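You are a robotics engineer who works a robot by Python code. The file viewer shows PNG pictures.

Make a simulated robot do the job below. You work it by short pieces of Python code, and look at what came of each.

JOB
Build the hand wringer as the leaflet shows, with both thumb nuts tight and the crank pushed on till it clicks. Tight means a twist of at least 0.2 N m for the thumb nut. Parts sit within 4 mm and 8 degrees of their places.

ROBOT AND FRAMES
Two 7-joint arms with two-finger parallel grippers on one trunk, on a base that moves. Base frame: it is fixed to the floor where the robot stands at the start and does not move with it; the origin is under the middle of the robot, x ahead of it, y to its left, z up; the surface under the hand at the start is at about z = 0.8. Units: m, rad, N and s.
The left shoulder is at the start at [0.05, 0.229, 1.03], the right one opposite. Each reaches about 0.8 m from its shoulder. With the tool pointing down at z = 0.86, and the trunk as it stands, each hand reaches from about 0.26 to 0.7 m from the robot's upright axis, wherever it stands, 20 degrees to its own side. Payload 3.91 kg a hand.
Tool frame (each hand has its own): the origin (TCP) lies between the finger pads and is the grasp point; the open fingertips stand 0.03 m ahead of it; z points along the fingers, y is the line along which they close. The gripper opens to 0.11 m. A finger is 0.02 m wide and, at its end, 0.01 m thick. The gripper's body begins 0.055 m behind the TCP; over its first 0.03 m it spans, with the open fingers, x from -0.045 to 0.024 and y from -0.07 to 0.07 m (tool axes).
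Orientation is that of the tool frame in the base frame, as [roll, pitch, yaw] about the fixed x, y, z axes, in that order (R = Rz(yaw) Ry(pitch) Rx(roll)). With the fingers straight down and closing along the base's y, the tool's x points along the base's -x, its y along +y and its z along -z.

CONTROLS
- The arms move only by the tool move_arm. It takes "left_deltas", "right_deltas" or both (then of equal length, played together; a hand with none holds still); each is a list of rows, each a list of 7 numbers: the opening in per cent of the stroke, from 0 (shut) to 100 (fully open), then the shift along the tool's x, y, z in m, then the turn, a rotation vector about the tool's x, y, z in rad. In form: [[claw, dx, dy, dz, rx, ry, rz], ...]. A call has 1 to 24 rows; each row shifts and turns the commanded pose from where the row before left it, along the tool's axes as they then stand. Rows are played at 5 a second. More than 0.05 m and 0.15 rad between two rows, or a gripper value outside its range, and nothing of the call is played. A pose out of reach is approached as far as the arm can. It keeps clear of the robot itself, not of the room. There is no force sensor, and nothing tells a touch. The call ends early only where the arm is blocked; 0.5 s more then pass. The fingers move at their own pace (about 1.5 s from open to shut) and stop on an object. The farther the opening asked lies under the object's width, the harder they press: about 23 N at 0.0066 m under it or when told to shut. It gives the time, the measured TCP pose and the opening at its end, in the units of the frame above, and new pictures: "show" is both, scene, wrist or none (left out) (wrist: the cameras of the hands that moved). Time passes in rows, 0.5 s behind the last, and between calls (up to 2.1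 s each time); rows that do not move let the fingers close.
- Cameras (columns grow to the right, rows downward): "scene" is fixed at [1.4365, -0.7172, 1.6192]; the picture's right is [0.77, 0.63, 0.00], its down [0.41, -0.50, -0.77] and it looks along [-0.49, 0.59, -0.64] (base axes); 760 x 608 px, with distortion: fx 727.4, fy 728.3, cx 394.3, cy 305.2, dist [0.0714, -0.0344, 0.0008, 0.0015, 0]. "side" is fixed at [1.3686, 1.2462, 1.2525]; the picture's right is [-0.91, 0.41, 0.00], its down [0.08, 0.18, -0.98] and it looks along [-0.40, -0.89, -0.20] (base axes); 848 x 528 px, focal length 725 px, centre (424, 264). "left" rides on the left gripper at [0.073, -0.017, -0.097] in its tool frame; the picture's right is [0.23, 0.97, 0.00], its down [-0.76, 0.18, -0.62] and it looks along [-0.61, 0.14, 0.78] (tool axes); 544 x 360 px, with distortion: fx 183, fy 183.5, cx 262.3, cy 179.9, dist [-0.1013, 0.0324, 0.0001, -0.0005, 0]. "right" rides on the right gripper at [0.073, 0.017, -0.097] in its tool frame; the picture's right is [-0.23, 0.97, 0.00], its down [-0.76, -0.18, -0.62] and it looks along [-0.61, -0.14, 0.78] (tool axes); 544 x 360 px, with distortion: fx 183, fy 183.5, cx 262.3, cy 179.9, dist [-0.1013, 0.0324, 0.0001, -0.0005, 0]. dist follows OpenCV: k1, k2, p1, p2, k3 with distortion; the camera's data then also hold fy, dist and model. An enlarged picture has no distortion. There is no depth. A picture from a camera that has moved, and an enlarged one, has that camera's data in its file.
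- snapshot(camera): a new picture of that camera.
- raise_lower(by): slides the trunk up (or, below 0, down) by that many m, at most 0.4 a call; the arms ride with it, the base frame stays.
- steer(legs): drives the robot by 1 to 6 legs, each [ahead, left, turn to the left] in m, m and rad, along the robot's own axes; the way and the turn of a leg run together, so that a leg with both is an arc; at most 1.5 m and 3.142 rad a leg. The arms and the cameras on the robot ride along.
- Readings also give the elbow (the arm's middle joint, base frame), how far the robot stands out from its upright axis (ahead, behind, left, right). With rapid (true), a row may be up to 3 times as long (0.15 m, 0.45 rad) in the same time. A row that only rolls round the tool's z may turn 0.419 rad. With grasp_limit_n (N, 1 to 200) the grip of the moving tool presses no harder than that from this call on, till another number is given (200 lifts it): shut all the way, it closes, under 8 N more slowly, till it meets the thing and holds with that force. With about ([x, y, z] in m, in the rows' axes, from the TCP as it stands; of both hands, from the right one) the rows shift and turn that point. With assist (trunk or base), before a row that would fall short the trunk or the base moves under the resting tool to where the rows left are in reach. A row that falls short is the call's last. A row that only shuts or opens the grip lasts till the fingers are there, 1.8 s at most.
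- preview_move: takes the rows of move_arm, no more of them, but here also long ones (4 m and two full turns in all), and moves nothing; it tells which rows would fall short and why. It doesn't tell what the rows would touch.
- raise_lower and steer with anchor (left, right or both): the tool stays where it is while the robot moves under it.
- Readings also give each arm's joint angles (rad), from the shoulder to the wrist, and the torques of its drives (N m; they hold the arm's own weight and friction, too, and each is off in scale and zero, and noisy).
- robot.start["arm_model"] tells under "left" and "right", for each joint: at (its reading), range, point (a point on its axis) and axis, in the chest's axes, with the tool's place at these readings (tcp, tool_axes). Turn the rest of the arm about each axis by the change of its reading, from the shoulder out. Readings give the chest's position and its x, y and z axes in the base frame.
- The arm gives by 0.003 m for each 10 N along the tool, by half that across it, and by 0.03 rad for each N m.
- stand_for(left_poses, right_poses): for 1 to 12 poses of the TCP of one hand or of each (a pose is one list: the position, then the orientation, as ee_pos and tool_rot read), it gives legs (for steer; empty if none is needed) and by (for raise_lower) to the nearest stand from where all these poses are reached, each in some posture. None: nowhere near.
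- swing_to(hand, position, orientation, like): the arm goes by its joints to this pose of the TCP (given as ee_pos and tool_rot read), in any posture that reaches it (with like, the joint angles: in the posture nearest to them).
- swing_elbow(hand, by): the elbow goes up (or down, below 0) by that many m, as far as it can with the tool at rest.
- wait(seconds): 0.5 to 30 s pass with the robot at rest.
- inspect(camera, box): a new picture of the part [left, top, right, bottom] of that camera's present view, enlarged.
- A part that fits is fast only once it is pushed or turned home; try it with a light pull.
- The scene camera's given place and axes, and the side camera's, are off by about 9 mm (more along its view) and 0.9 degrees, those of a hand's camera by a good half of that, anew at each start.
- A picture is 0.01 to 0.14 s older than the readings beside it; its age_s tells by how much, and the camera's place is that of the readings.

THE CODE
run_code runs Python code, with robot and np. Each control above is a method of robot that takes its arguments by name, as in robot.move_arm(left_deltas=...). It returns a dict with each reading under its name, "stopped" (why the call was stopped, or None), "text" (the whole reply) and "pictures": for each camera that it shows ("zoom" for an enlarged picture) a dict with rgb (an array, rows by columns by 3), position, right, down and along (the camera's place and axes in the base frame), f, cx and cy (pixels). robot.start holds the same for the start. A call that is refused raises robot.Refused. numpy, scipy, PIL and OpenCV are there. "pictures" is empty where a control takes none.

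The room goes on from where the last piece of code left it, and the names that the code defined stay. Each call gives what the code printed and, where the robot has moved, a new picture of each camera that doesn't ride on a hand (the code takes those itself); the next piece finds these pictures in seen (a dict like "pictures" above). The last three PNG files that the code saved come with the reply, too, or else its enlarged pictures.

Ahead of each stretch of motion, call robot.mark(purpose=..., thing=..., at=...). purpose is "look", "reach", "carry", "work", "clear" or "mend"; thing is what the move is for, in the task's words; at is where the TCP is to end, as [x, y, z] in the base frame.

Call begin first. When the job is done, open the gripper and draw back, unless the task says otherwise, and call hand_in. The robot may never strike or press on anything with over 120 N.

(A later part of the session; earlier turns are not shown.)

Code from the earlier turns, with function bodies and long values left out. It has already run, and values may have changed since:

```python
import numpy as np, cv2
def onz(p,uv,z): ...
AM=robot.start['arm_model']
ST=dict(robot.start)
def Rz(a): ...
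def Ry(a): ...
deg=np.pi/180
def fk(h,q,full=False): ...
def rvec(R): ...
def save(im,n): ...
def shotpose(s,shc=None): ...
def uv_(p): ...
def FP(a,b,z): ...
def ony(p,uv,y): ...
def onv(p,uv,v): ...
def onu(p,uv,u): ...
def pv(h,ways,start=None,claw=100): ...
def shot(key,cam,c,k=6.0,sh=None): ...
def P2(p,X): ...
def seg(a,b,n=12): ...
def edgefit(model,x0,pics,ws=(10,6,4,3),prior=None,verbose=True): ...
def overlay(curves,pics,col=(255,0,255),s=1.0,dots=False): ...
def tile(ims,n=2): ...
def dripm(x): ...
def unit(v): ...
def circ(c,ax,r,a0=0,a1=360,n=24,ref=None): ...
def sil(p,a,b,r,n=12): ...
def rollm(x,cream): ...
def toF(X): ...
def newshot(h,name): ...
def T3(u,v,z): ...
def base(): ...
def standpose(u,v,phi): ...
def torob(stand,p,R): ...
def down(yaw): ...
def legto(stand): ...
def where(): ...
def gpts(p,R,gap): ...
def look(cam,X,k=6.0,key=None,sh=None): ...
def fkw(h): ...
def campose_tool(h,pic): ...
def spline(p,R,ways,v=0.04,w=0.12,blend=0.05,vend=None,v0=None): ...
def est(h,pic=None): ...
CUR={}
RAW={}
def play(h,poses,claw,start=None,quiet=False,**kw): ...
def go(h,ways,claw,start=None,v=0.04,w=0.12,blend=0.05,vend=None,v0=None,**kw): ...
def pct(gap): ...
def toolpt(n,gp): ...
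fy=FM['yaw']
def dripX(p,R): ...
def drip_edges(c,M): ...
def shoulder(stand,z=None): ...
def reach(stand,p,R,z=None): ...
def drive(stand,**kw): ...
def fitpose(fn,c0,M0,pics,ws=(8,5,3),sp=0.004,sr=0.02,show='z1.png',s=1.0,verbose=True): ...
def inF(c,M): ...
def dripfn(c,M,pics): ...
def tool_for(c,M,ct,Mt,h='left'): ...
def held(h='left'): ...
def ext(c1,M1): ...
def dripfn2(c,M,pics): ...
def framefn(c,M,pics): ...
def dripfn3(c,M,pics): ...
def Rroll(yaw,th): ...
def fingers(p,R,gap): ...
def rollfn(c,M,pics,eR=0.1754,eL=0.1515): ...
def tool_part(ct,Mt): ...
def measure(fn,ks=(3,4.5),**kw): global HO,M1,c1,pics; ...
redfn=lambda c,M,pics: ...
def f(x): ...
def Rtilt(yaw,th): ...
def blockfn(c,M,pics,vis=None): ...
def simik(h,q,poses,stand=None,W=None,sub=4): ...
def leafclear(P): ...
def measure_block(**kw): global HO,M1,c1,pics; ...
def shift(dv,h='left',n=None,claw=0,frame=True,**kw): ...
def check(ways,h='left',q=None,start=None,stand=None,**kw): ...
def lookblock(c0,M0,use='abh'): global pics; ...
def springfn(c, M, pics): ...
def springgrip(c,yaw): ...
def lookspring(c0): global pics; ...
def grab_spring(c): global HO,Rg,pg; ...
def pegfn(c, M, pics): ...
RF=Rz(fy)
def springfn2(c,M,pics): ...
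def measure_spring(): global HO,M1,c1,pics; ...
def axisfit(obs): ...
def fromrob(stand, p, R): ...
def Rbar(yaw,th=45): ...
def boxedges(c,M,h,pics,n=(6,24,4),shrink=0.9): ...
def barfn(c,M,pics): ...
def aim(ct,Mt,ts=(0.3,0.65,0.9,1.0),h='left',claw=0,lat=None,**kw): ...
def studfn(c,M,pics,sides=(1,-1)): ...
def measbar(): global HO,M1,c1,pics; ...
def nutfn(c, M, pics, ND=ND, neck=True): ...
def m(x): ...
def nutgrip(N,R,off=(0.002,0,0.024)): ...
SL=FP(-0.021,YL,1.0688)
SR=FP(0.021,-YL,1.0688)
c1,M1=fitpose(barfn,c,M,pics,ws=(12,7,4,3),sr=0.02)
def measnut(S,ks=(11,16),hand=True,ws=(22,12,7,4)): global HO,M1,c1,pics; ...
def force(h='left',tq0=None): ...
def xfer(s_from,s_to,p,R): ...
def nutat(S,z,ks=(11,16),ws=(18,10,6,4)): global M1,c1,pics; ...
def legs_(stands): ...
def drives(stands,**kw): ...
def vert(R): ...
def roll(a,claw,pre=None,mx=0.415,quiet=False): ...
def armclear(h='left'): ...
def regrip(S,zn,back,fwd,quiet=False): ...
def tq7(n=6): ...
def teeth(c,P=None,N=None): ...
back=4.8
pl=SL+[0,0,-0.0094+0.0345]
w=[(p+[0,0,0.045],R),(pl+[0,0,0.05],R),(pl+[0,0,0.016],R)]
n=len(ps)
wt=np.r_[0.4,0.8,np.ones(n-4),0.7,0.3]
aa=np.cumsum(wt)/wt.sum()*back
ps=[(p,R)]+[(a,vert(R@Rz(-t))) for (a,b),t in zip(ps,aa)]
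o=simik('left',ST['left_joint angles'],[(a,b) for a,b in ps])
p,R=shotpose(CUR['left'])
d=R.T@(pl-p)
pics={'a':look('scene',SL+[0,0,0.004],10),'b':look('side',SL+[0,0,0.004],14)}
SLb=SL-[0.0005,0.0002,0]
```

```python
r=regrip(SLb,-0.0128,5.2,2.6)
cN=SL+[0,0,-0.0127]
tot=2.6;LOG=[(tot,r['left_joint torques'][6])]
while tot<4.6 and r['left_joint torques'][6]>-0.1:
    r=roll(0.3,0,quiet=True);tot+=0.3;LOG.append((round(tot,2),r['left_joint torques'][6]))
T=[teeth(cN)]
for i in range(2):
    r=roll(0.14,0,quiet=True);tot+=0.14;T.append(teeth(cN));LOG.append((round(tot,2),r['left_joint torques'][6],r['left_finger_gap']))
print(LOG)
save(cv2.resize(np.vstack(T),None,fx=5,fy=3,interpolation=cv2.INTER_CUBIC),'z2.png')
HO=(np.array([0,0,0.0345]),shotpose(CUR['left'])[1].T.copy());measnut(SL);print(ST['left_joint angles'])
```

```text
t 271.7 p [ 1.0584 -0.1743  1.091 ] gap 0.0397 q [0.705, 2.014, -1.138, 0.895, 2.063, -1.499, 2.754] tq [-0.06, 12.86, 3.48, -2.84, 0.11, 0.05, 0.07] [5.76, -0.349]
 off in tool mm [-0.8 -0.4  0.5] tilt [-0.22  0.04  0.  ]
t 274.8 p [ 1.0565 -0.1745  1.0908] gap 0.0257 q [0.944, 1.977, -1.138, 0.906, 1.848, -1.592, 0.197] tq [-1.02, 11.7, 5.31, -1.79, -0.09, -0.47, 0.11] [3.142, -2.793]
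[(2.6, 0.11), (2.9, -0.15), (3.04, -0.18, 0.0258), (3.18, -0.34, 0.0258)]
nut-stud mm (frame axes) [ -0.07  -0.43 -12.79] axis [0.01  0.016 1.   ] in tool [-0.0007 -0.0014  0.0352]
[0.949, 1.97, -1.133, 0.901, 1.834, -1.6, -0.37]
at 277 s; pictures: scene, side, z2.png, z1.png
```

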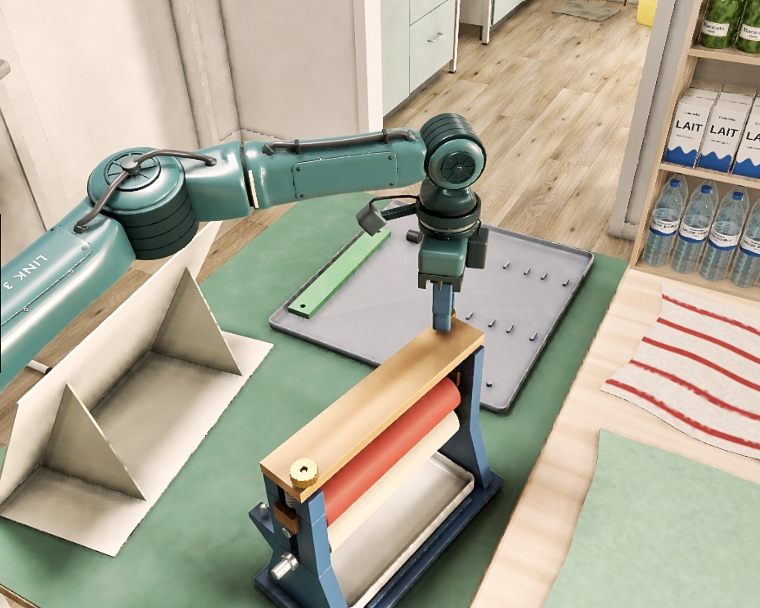

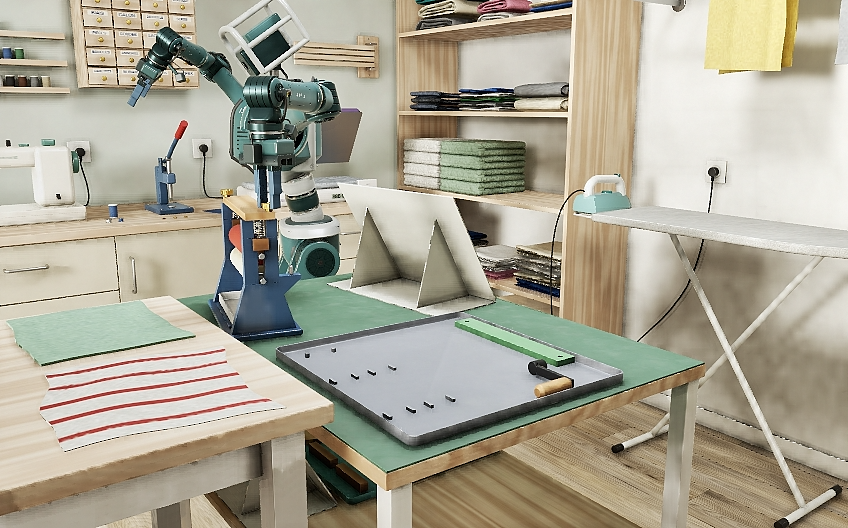

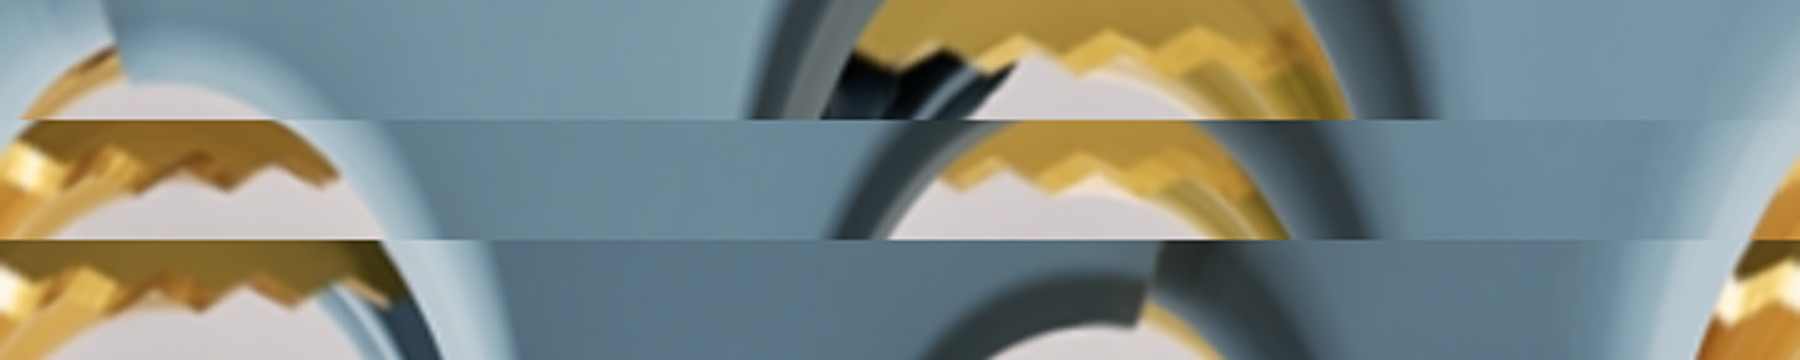

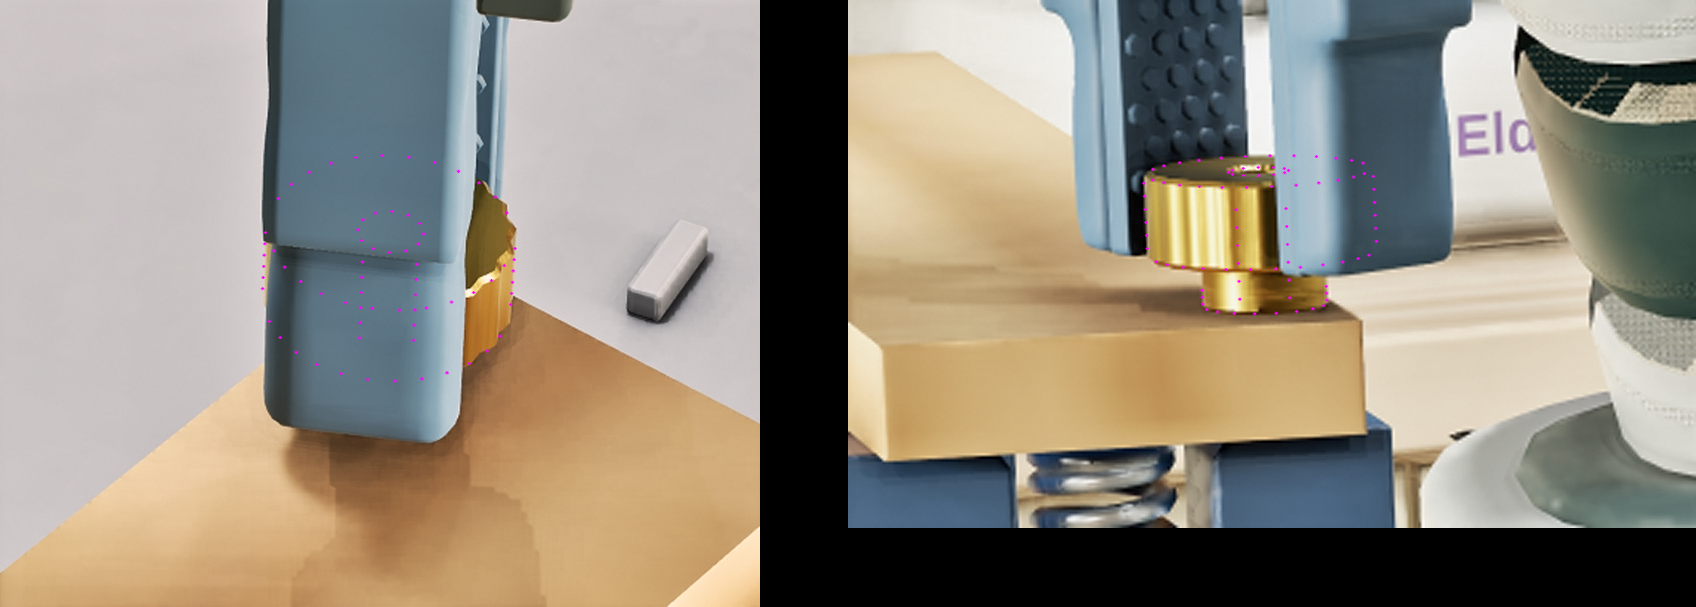

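```python
gc=np.array([0.6492,0.0698,0.8096]);gy=np.arctan2(0.0515,0.2655)
GH=np.array([0.022,0.15,0.006])
pics={'a':look('scene',gc,4.5),'b':look('side',gc,5)}
def m(x):
    c=gc+x[:3];M=Rz(gy+x[3]);h=GH+x[4:7];o=boxedges(c,M,h,pics)
    for k in pics:
        for s in(1,-1): o.append((k,circ(c+M@[x[7],s*(0.1352+x[8]),h[2]],[0,0,1],0.005+x[9],n=12)))
    return o
x=edgefit(m,np.zeros(10),pics,ws=(6,4,3),prior=lambda x:x/np.array([.003,.003,.003,.02,.002,.002,.002,.002,.002,.002]))
save(tile(overlay(m(x),pics,dots=True).values()),'z1.png');print((x*1e3).round(2))
gc=gc+x[:3];gy=gy+x[3];GH=GH+x[4:7];print(gc,gy,GH)
def Rhor(psi): 
    c,s=np.cos(psi),np.sin(psi);return np.array([[s,0,c],[-c,0,s],[0,-1,0.]])
print(np.linalg.det(Rhor(0.3)),np.array(AM['right']['range']))
```

```text
fit [ 0.      0.0001  0.0001 -0.0019  0.0001 -0.0001 -0.     -0.0001 -0.0001 -0.0003] 
 mad 0.26 n 256 sd [0.0942 0.1037 0.0807 0.6244 0.0668 0.1456 0.0642 0.156  0.1537 0.1049]
[ 0.04  0.09  0.11 -1.91  0.12 -0.11 -0.01 -0.08 -0.07 -0.29]
[0.6492 0.0699 0.8097] 0.1896855702031465 [0.0221 0.1499 0.006 ]
0.9999999999999999 [[-1.1519  2.9671]
 [-0.4014  2.5656]
 [-2.5656  2.5656]
 [ 0.0349  2.5133]
 [-2.8623  2.8623]
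 [-2.0071  2.0071]
 [-3.002   3.002 ]]
at 277 s; pictures: z1.png
```

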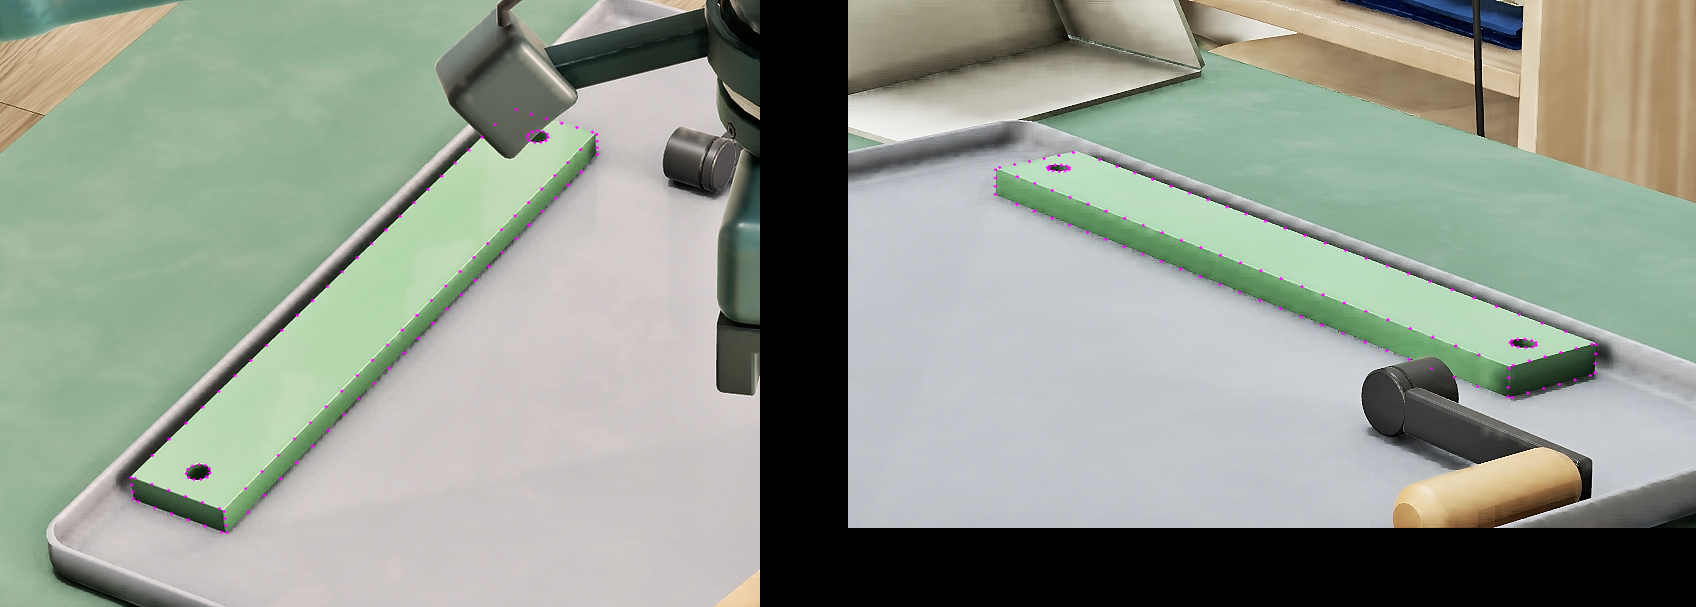

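```python
Mg=Rz(gy)
pics={'a':look('scene',gc+Mg@[-0.03,0,0.005],14),'b':look('side',gc+Mg@[-0.03,0,0.005],16)}
cv=[]
for xx in (-0.022,-0.032,-0.042,-0.052):
    cv.append((None,seg(gc+Mg@[xx,-0.01,0.0083],gc+Mg@[xx,0.01,0.0083])))
save(tile(overlay(cv,pics).values()),'z1.png')
S_G=standpose(-0.305,-0.32,0);S_P=standpose(-0.295,-0.46,52)
# right hand
RrG=Rz(gy)@down(np.pi/2);prG=np.r_[gc[:2],0.8037+0.0015+0.03];print(RrG.round(2))
pr_,Rr_=est('right');st=fromrob(S_G,pr_,Rr_);print(st[0],uv_(st[0]),rvec(RrG@st[1].T)/deg)
hc=gc+[0,0,0.15]
oR=check([(prG+[0,0,0.16],RrG),(prG,RrG)],h='right',start=st,stand=S_G,blend=0.08)
oR2=check([(prG+[0,0,0.15],RrG)],h='right',q=oR[-1][0],start=(prG,RrG),stand=S_G)
print(np.linalg.norm(oR[-1][1][5]-oR[-1][1][1]))
# left hand
PSI=-35*deg;YG=0.06
def lgrip(c,yaw,back=0): 
    R=Rhor(yaw+PSI);return c+Rz(yaw)@[0.003,YG,0]-R[:,2]*(0.02+back),R
lw=lgrip(hc,gy,0.06);lhi=(lw[0]+[0,0,0.24],lw[1])
pre=torob(S_G,*lhi);print('pre',pre[0],uv_(pre[0]))
p,R=shotpose(CUR['left']);print(rvec(pre[1]@R.T)/deg)
oL=check([(p+[0,0,0.07],R),pre],blend=0.05)
oL2=check([lw,lgrip(hc,gy)],q=oL[-1][0],start=lhi,stand=S_G)
gt=FP(-0.0603,0,0.9312)
print(reach(S_P,*lgrip(gt,fy)),reach(S_P,*lgrip(gt+[0,0,0.03],fy)))
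```

```text
[[ 0.19 -0.98  0.  ]
 [-0.98 -0.19  0.  ]
 [ 0.    0.   -1.  ]]
[ 0.5963 -0.2043  1.3002] [ 0.1147 -0.5408] [-19.9787  36.241   92.2088]
leaf clear 0.079 ik err 0.0039 limit margin [0.48 0.32 0.75 0.55 1.26 0.23 0.  ] end q [ 1.33 -0.08 -1.81  0.83 -1.6   1.25 -3.  ] elbow [ 0.518 -0.183  1.124]
leaf clear 0.079 ik err 0.0034 limit margin [1.4  0.32 0.75 0.82 1.27 0.52 0.  ] end q [ 1.56  0.01 -1.66  1.05 -1.53  1.49 -3.  ] elbow [ 0.536 -0.208  1.197]
0.5738654636786713
pre [ 1.3146 -0.8628  1.1997] [ 0.6811 -1.3339]
[-72.3167 -54.3691  13.3456]
leaf clear 0.127 ik err 0.0 limit margin [1.64 0.39 1.47 0.09 0.43 0.22 0.44] end q [ 0.84  1.13 -0.76  2.37  0.4  -0.55  2.56] elbow [ 1.07  -0.462  1.115]
leaf clear 0.39 ik err 0.0 limit margin [1.23 1.06 1.81 0.14 2.51 1.47 0.36] end q [ 0.25  0.65 -0.68  1.87 -0.34 -0.1   2.57] elbow [0.18  0.35  0.959]
0.559 0.545
at 277 s; pictures: z1.png
```

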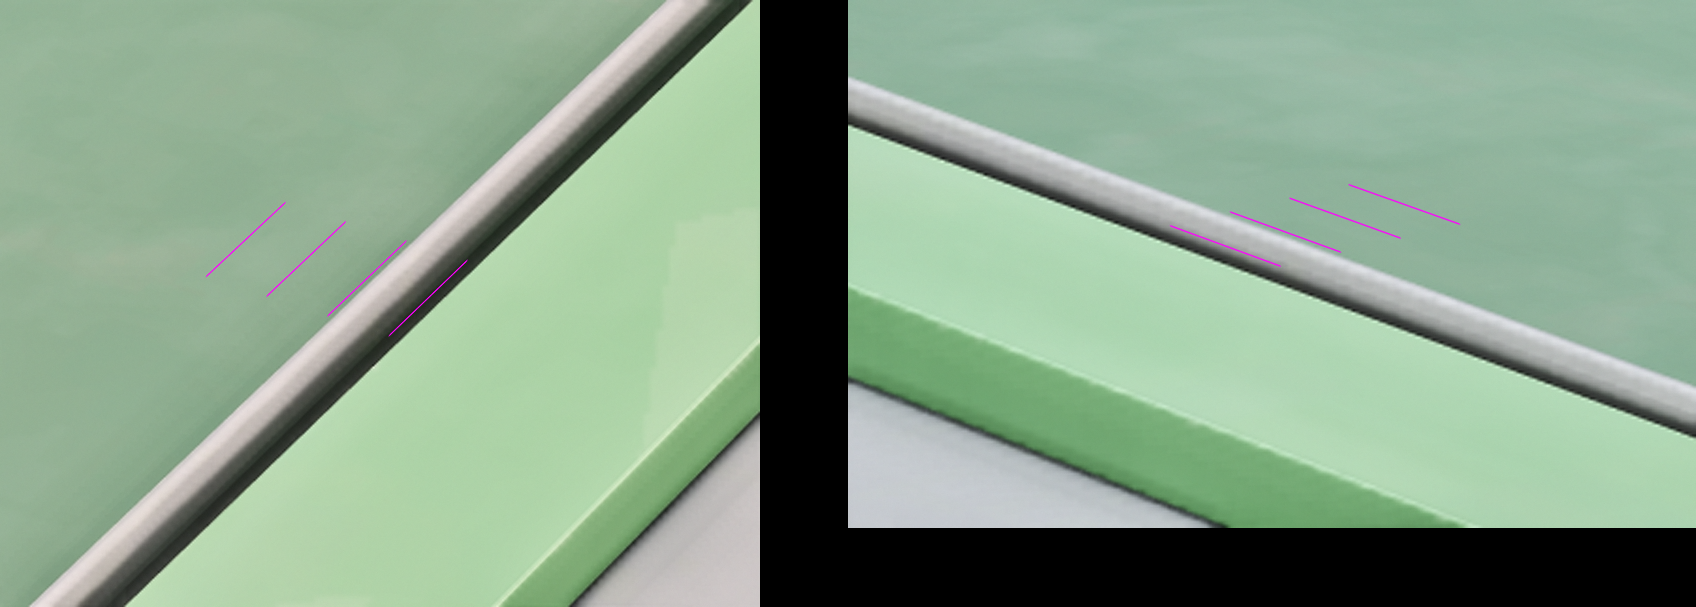

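```python
RrG=Rz(gy)@down(-np.pi/2)
S_G=standpose(-0.305,-0.28,0)
st=fromrob(S_G,pr_,Rr_);print(st[0],uv_(st[0]),rvec(RrG@st[1].T)/deg)
oR=check([(prG+[0,-0.03,0.16],RrG),(prG+Mg@[0.035,0,0],RrG)],h='right',start=st,stand=S_G,blend=0.08)
print(np.linalg.norm(oR[-1][1][5]-oR[-1][1][1]))
hc=gc+Mg@[0.02,0,0.15]
oR2=check([(prG+Mg@[0.02,0,0.15],RrG)],h='right',q=oR[-1][0],start=(prG+Mg@[0.035,0,0],RrG),stand=S_G)
lw=lgrip(hc,gy,0.06)
S_P=standpose(-0.295,-0.46,52)
for q0 in ([0.9,1.5,-1.2,1.9,1.8,0.6,1.2],[0.6,1.8,-1.4,1.9,1.8,0.8,1.2],[1.0,1.2,-1.2,1.9,1.6,0.6,1.0]):
    o=simik('left',q0,[lw]*4,S_G);q=o[-1][0];print('like',q.round(2),o[-1][2].round(4),o[-1][1][3].round(3))
    o=check([lgrip(hc,gy)],q=q,start=lw,stand=S_G);q=o[-1][0]
    # base moves under the resting tool
    for t in np.linspace(0,1,30):
        s=(S_G[0]*(1-t)+S_P[0]*t,S_G[1]*(1-t)+S_P[1]*t);o=simik('left',q,[lgrip(hc,gy)],s);q=o[-1][0]
    print(' after base',q.round(2),o[-1][2].round(4),o[-1][1][3].round(3),leafclear(o[-1][1]))
    w=[lgrip(FP(-0.15,0.27,0.985),0.5*(gy+fy)),lgrip(gt+RF@[-0.025,0,0.05],fy),lgrip(gt,fy)]
    o=check(w,q=q,start=lgrip(hc,gy),stand=S_P,blend=[0.1,0.02]);print('  q6 min',min(a[0][5] for a in o))
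```

```text
[ 0.588  -0.1652  1.3002] [ 0.1147 -0.5008] [ 35.2718  19.4444 -80.987 ]
leaf clear 0.091 ik err 0.0001 limit margin [0.48 0.31 0.54 0.57 1.41 0.22 1.08] end q [ 1.4  -0.09 -2.02  0.69 -1.34  1.16 -0.78] elbow [ 0.513 -0.143  1.14 ]
0.5873403106174601
leaf clear 0.095 ik err 0.0 limit margin [1.25 0.33 0.54 0.7  1.53 0.67 2.24] end q [ 1.72  0.06 -1.94  1.05 -1.26  1.34 -0.62] elbow [ 0.529 -0.185  1.239]
like [ 0.77  0.92 -1.45  1.96  1.99  0.56  0.57] 0.0 [0.226 0.457 1.056]
leaf clear 0.387 ik err 0.0 limit margin [1.93 1.15 1.11 0.57 0.79 1.46 2.44] end q [ 0.85  0.75 -1.45  1.78  2.07  0.51  0.53] elbow [0.27  0.428 1.044]
 after base [ 0.21  1.79 -2.08  1.9   1.71  1.87  1.51] 0.0 [0.546 0.181 1.248] 0.289
leaf clear 0.117 ik err 0.0001 limit margin [1.37 0.7  0.51 0.62 1.04 0.17 1.36] end q [ 0.83  0.96 -1.26  0.96  1.49  0.49  1.49] elbow [0.633 0.025 1.075]
  q6 min 0.44113846318726024
like [ 0.72  0.91 -1.39  1.96  1.99  0.52  0.54] 0.0001 [0.22  0.455 1.049]
leaf clear 0.387 ik err 0.0 limit margin [1.88 1.15 1.18 0.57 0.79 1.49 2.47] end q [ 0.8   0.75 -1.39  1.78  2.08  0.48  0.49] elbow [0.265 0.426 1.036]
 after base [ 0.12  1.78 -2.01  1.9   1.73  1.89  1.52] 0.0 [0.551 0.177 1.246] 0.288
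leaf clear 0.118 ik err 0.0001 limit margin [1.28 0.7  0.58 0.62 1.06 0.15 1.36] end q [ 0.8   0.96 -1.19  0.96  1.45  0.47  1.5 ] elbow [0.63  0.026 1.07 ]
  q6 min 0.415726374487272
like [ 0.77  0.92 -1.45  1.96  1.99  0.55  0.56] 0.0 [0.225 0.457 1.056]
leaf clear 0.387 ik err 0.0 limit margin [1.93 1.15 1.11 0.57 0.79 1.46 2.45] end q [ 0.85  0.75 -1.44  1.78  2.07  0.51  0.52] elbow [0.27  0.428 1.044]
 after base [ 0.21  1.79 -2.08  1.9   1.72  1.87  1.51] 0.0 [0.546 0.18  1.248] 0.289
leaf clear 0.117 ik err 0.0001 limit margin [1.37 0.7  0.51 0.62 1.04 0.17 1.36] end q [ 0.83  0.96 -1.26  0.96  1.49  0.49  1.49] elbow [0.633 0.025 1.075]
  q6 min 0.4400139649746815
at 277 s; pictures: none, as the robot has not moved
```

```python
p,R=shotpose(CUR['left'])
up=p+np.array([-0.03,-0.04,0.085])
robot.mark(purpose='clear',thing='thumb nut',at=list(map(float,up.round(3))))
ps=[(p,R)]+spline(p,R,[(p+[0,0,0.04],R),(up,R)],v=0.03,blend=0.025)
r=play('left',ps,pct(0.044));print(armclear())
nutat(SL,-0.0127);z1=list(overlay(nutfn(c1,M1,pics),pics,dots=True).values())
nutat(SR,-0.0127,ks=(9,18));z2=list(overlay(nutfn(c1,M1,pics),pics,dots=True).values())
save(tile(z1+z2),'z1.png')
L=[standpose(-0.15,-1.35,14),standpose(-0.345,-1.15,8),standpose(-0.315,-0.28,0)]
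print(legs_(L))
# clearance of both arms from the leaflet on the way
for h in ('left','right'):
    x,X,P,Ax=fk(h,np.array(ST[h+'_joint angles']),True);prev=base();m=9
    for s in L:
        for t in np.linspace(0,1,20):
            c=prev[0]*(1-t)+s[0]*t;c[2]=base()[0][2];th=prev[1]*(1-t)+s[1]*t;m=min(m,leafclear(P@Rz(th).T+c))
        prev=s
    print(h,m,'hand in robot frame',x.round(3))
```

```text
t 279.1 rows 6 p [ 1.0283 -0.2142  1.1751] err mm [ 1.5947 -0.4267 -1.1307] rot err deg [-0.0208 -0.0531 -0.8036] gap 0.0437 
 q [0.942, 2.157, -0.972, 1.1, 1.843, -1.765, -0.3] elb [0.8378, -0.4321, 1.3045] tq [-2.46, 8.44, 4.54, -1.68, -0.06, -0.02, 0.06]
(0.155, array([ 0.834, -0.435,  1.301]))
nut-stud mm (frame axes) [ -0.14  -0.28 -12.81] axis [0.008 0.016 1.   ]
nut-stud mm (frame axes) [  0.05  -0.4  -12.66] axis [-0.001  0.031  1.   ]
[[-0.3141493685016892, -0.14402284155451406, 0.11267028225207998], [-0.22968403409916033, 0.15919041087927954, 0.10471975511965992], [-0.03078621260038533, 0.870680510803889, 0.13962634015954656]]
left 0.139 hand in robot frame [ 0.089  0.743 -0.025]
right 0.377 hand in robot frame [ 0.42  -0.221  0.099]
at 279 s; pictures: scene, side, z1.png
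```

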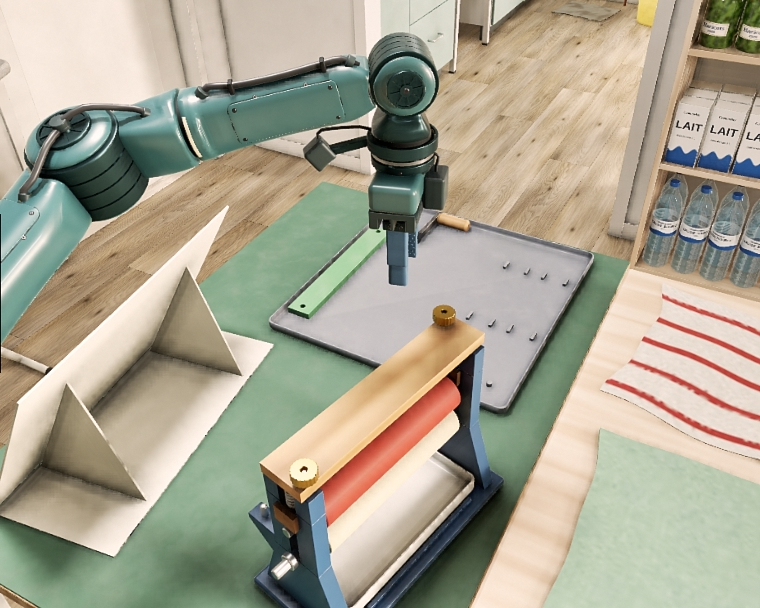

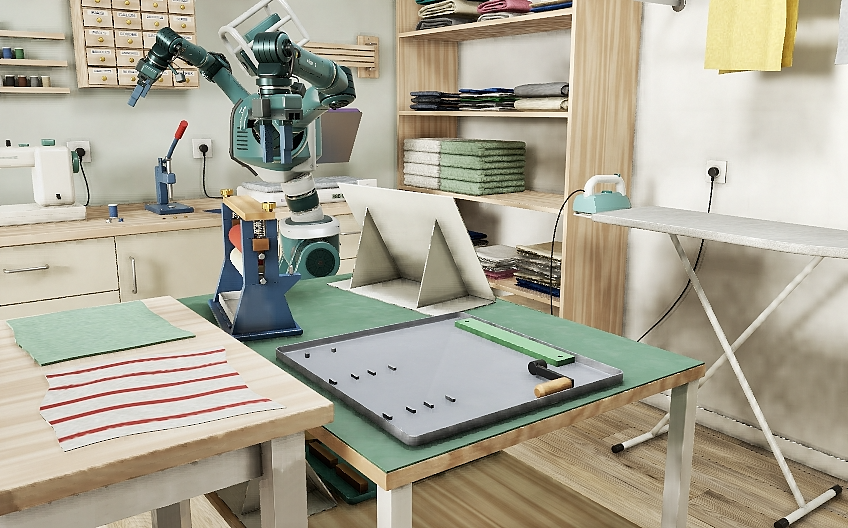

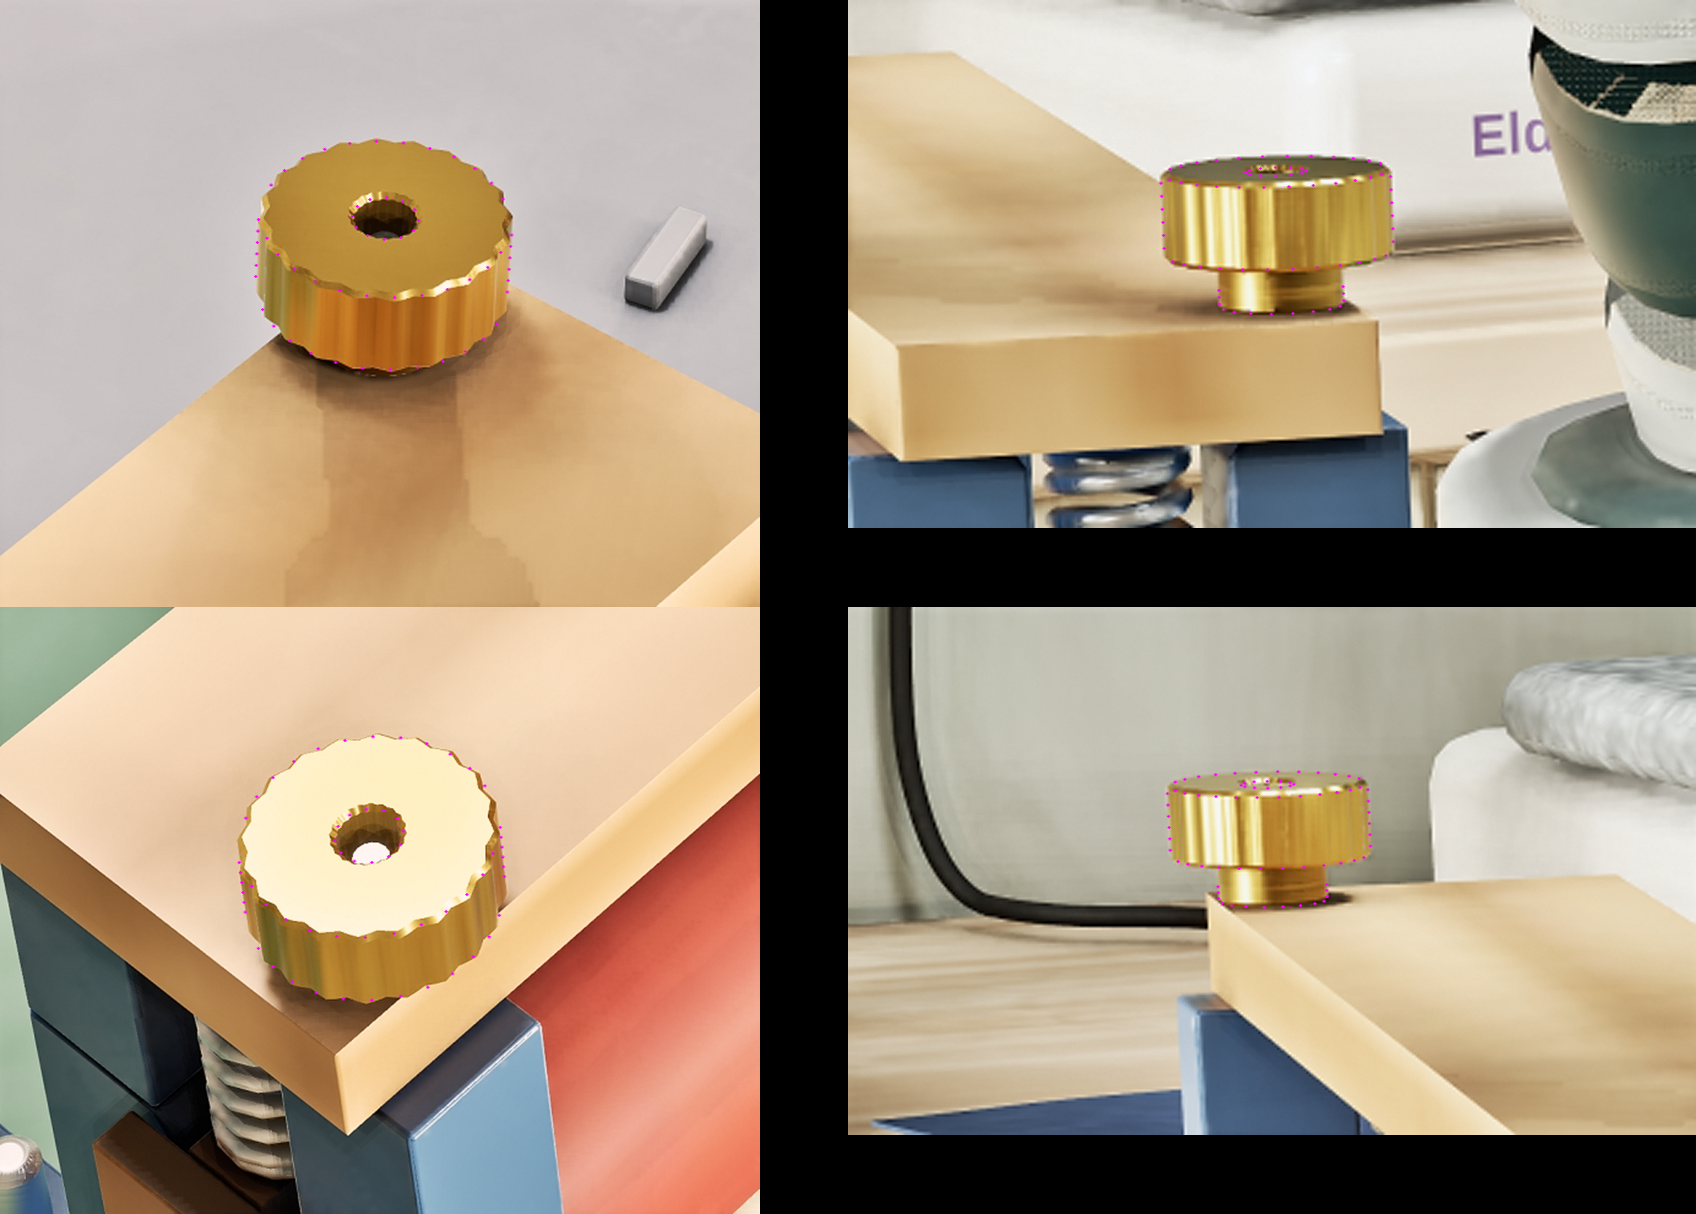

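```python
L=[standpose(-0.15,-1.35,14),standpose(-0.35,-1.15,8),standpose(-0.328,-0.255,0)]
robot.mark(purpose='reach',thing='green board',at=list(map(float,prG.round(3))))
r=drives(L);print(r['stands out'],robot.start['stands out'])
pr_,Rr_=est('right');print(pr_,uv_(pr_),RAW[CUR['right']][:3])
```

```text
steer: None dt 11.8
stand u,v [-0.3285 -0.2451] phi 0.0 z 1.2001
[0.455, 0.295, 0.802, 0.492] [0.53, 0.295, 0.544, 0.353]
[ 0.557  -0.1353  1.3004] [ 0.0906 -0.4651] ((array([ 0.5577, -0.1357,  1.299 ]), array([[-0.8233, -0.0107,  0.5675],
       [-0.1478,  0.9694, -0.196 ],
       [-0.548 , -0.2453, -0.7997]])), (array([ 0.5558, -0.1344,  1.3022]), array([[-0.8232, -0.0124,  0.5677],
       [-0.1472,  0.9703, -0.1922],
       [-0.5484, -0.2418, -0.8005]])), (array([ 0.558 , -0.136 ,  1.2994]), array([[-0.8234, -0.0102,  0.5674],
       [-0.146 ,  0.97  , -0.1945],
       [-0.5483, -0.243 , -0.8002]])))
at 291 s; pictures: scene, side
```

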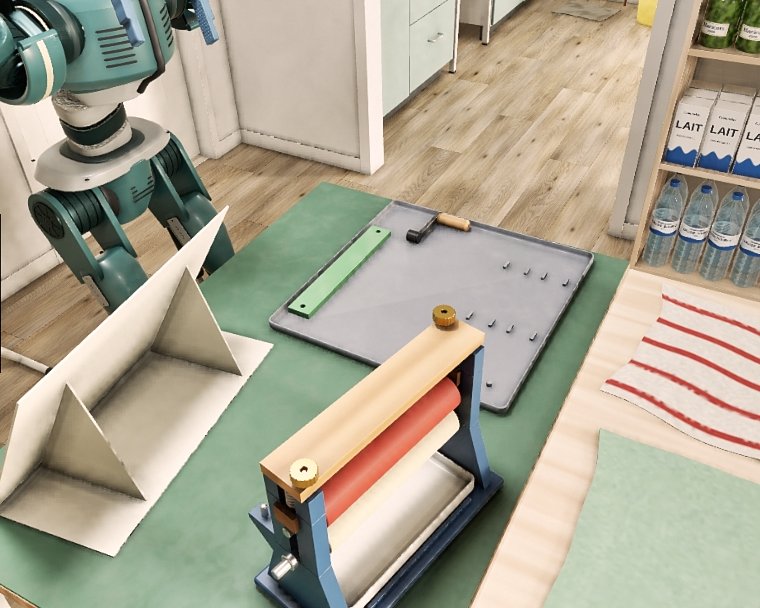

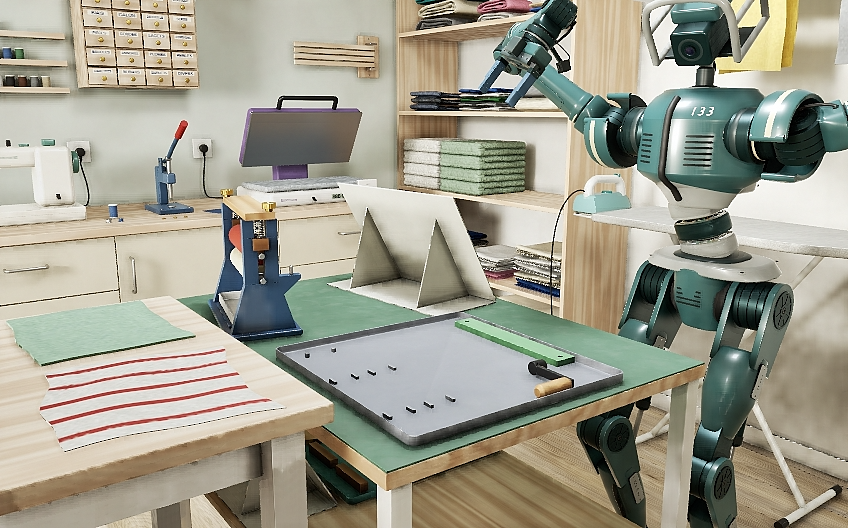

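```python
GD=0.06
Rd=Rz(gy)@Ry(-4*deg)@down(-np.pi/2)
def dragpose(x,z): return gc+Mg@[x,0,0.006+z]-Rd@np.array([0,GD/2,0.03])
pd_=dragpose(-0.003,0.015)
ways=[(pd_+[0,-0.03,0.13],Rd),(pd_,Rd)]
o=check(ways,h='right',blend=0.08)
print(np.linalg.norm(o[-1][1][5]-o[-1][1][1]),pv('right',ways+[(prG+Mg@[0.02,0,0],RrG)]))
robot.mark(purpose='reach',thing='green board',at=list(map(float,dragpose(-0.003,0).round(3))))
r=go('right',ways,pct(GD),blend=0.08,vend=[0.7,0.4])
p,R=shotpose(CUR['right'])
pics={'a':look('scene',gc+[-0.015,0,0.03],7),'b':look('side',gc+[-0.015,0,0.03],8)}
save(tile(overlay(fingers(p,R,ST['right_finger_gap']),pics).values()),'z1.png');print(armclear('right'))
```

```text
leaf clear 0.11 ik err 0.0 limit margin [0.48 0.57 0.5  0.57 1.36 0.22 1.08] end q [ 1.55  0.17 -2.07  1.27 -1.5   1.06 -0.45] elbow [ 0.506 -0.19   1.184]
0.5152913907279327 every row is in reach
t 295.0 rows 18 p [0.6141 0.0654 0.8564] err mm [-0.7004  2.1385 -2.1441] rot err deg [0.0439 0.1257 0.1989] gap 0.06 
 q [1.534, 0.166, -2.049, 1.258, -1.517, 1.068, -0.452] elb [0.5075, -0.1869, 1.1792] tq [16.21, 0.56, 5.05, 0.97, -0.45, -0.2, 0.14]
(0.11, array([ 0.506, -0.189,  1.18 ]))
at 295 s; pictures: scene, side, z1.png
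```

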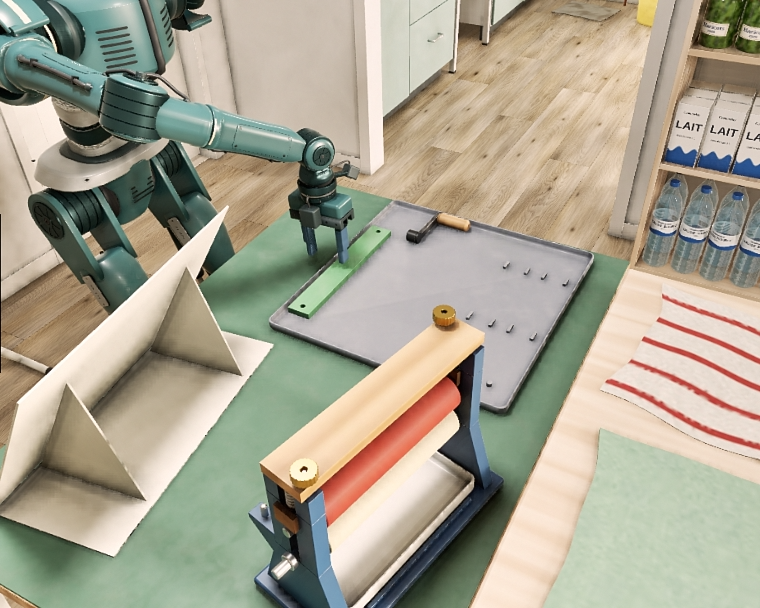

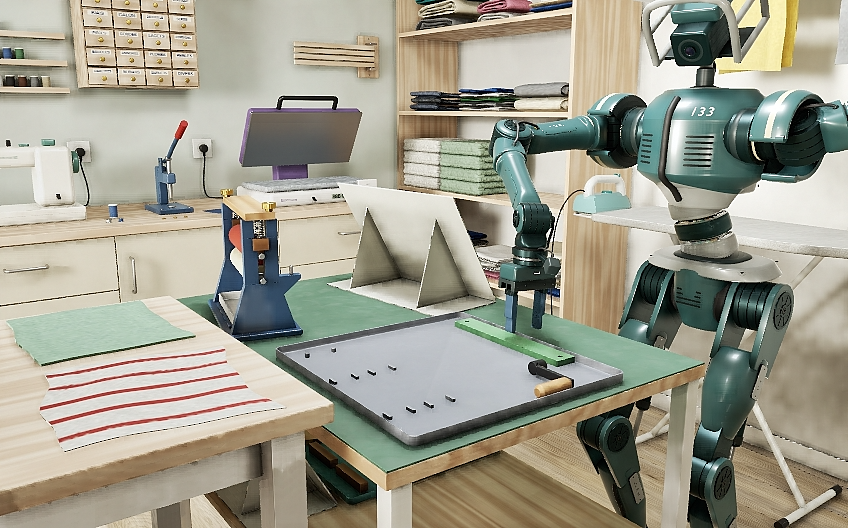

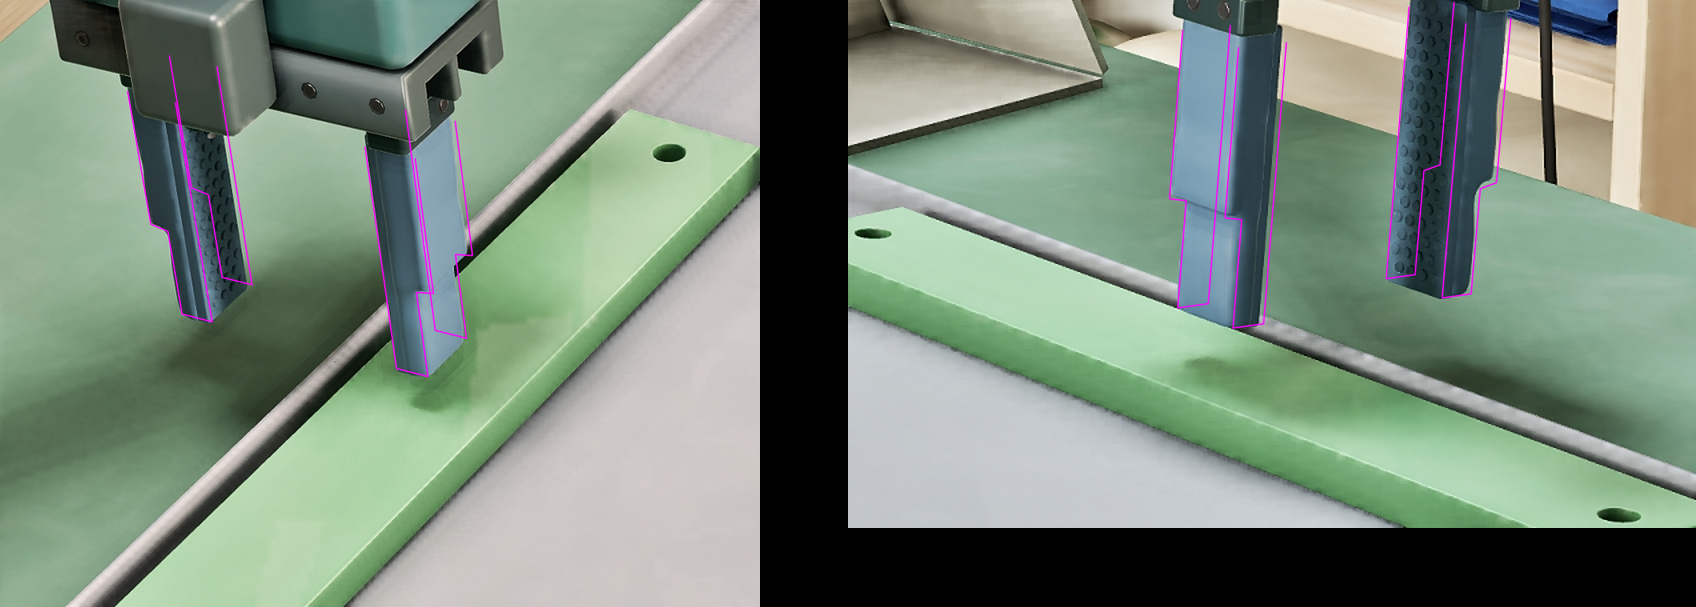

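```python
TQR=np.array(ST['right_joint torques'])
p,R=shotpose(CUR['right']);t0=dragpose(-0.003,-0.002)
robot.mark(purpose='work',thing='green board',at=list(map(float,dragpose(0.018,0).round(3))))
ps=[(p+(t0-p)*t,Rd) for t in (0.5,0.85,1.0)]+[(dragpose(x,-0.002),Rd) for x in (0.0,0.006,0.012,0.016,0.018)]
r=play('right',ps,pct(GD));print('F',force('right',TQR))
def boardfn(c,M,pics):
    o=boxedges(c,M,GH,pics,n=(6,24,3))
    for k,P in pics.items():
        if (M.T@(P['position']-c))[2]>0.05:
            for s in(1,-1): o.append((k,circ(c+M@[0,s*0.1351,0.006],M[:,2],0.0048,n=10)))
    return o
pics={'a':look('scene',gc+Mg@[0.01,0,0],4.3),'b':look('side',gc+Mg@[0.01,0,0],5)}
save(tile(overlay(boardfn(gc,Mg,pics),pics,dots=True).values()),'z1.png')
```

```text
t 296.8 rows 8 p [0.6357 0.0647 0.8439] err mm [ 0.1868 -2.5148  2.3209] rot err deg [-0.027  -0.324  -0.0774] gap 0.0597 
 q [1.489, 0.136, -2.039, 1.131, -1.504, 1.066, -0.536] elb [0.5045, -0.1784, 1.1641] tq [14.1, -0.14, 3.72, 0.02, -0.5, -0.12, 0.08]
F [-2.8906 -2.3116  6.9436]
at 297 s; pictures: scene, side, z1.png
```

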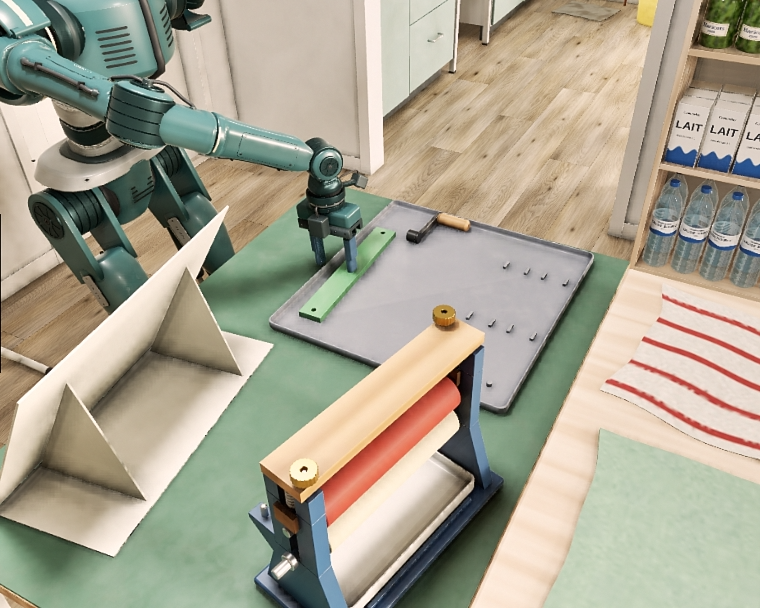

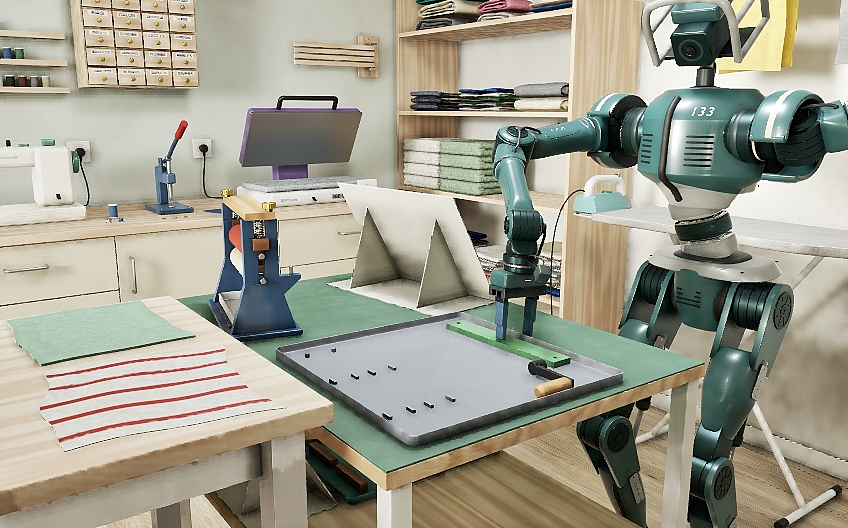

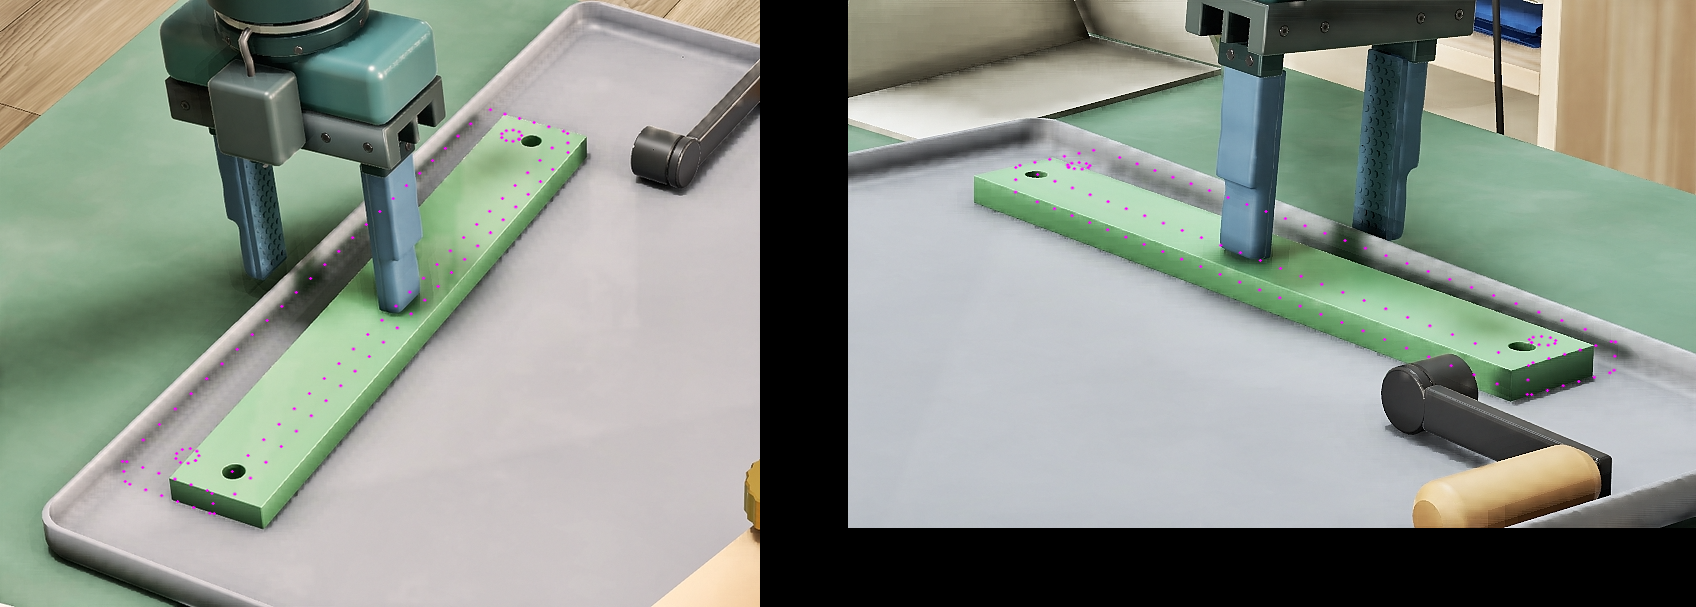

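```python
hl=onz(pics['a'],(531,141),0.8157);hr=onz(pics['a'],(233,471),0.8157)
c0=np.r_[(0.5*(hl+hr))[:2],0.8097];y0=np.arctan2(hr[0]-hl[0],hl[1]-hr[1])
gc2,Mg2=fitpose(boardfn,c0,Rz(y0),pics,ws=(6,4,3),show=None);gy2=np.arctan2(Mg2[1,0],Mg2[0,0]);print(Mg.T@(gc2-gc),gy2)
gc2[2]=0.8097;Mg2=Rz(gy2)
RrG=Rz(gy2)@down(-np.pi/2);prG=np.r_[gc2[:2],0.8037+0.0018+0.03]
p,R=shotpose(CUR['right'])
robot.mark(purpose='reach',thing='green board',at=list(map(float,prG.round(3))))
ways=[(p+[0,0,0.026],R),(prG+[0,0,0.036],RrG),(prG+[0,0,0.017],RrG)]
ps=spline(p,R,ways,v=0.016,blend=0.012)
r=play('right',ps,pct(0.058))
p,R=shotpose(CUR['right'])
pics={'a':look('scene',gc2+[0,0,0.015],9),'b':look('side',gc2+[0,0,0.015],10)}
save(tile(overlay(fingers(p,R,ST['right_finger_gap'])+boardfn(gc2,Mg2,pics),pics).values()),'z1.png');print(armclear('right'),Mg2.T@(p-prG))
```

```text
fit [ 0.0001  0.0001 -0.     -0.0005 -0.0001  0.0016] 
 mad 0.25 n 239 sd [0.0847 0.1077 0.0603 0.5137 2.557  0.7412]
[ 0.0168  0.0003 -0.    ] 0.23459507329496437
t 298.5 rows 6 p [0.6669 0.0717 0.851 ] err mm [ 1.235  -1.6668 -1.545 ] rot err deg [ 0.0238  0.0648 -0.0137] gap 0.0574 
 q [1.435, 0.04, -1.967, 0.824, -1.393, 1.185, -0.82] elb [0.4936, -0.1513, 1.1491] tq [16.6, -0.55, 3.91, 0.15, -0.37, -0.15, 0.14]
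(0.107, array([ 0.497, -0.15 ,  1.151])) [ 0.0008 -0.0019  0.0155]
at 298 s; pictures: scene, side, z1.png
```

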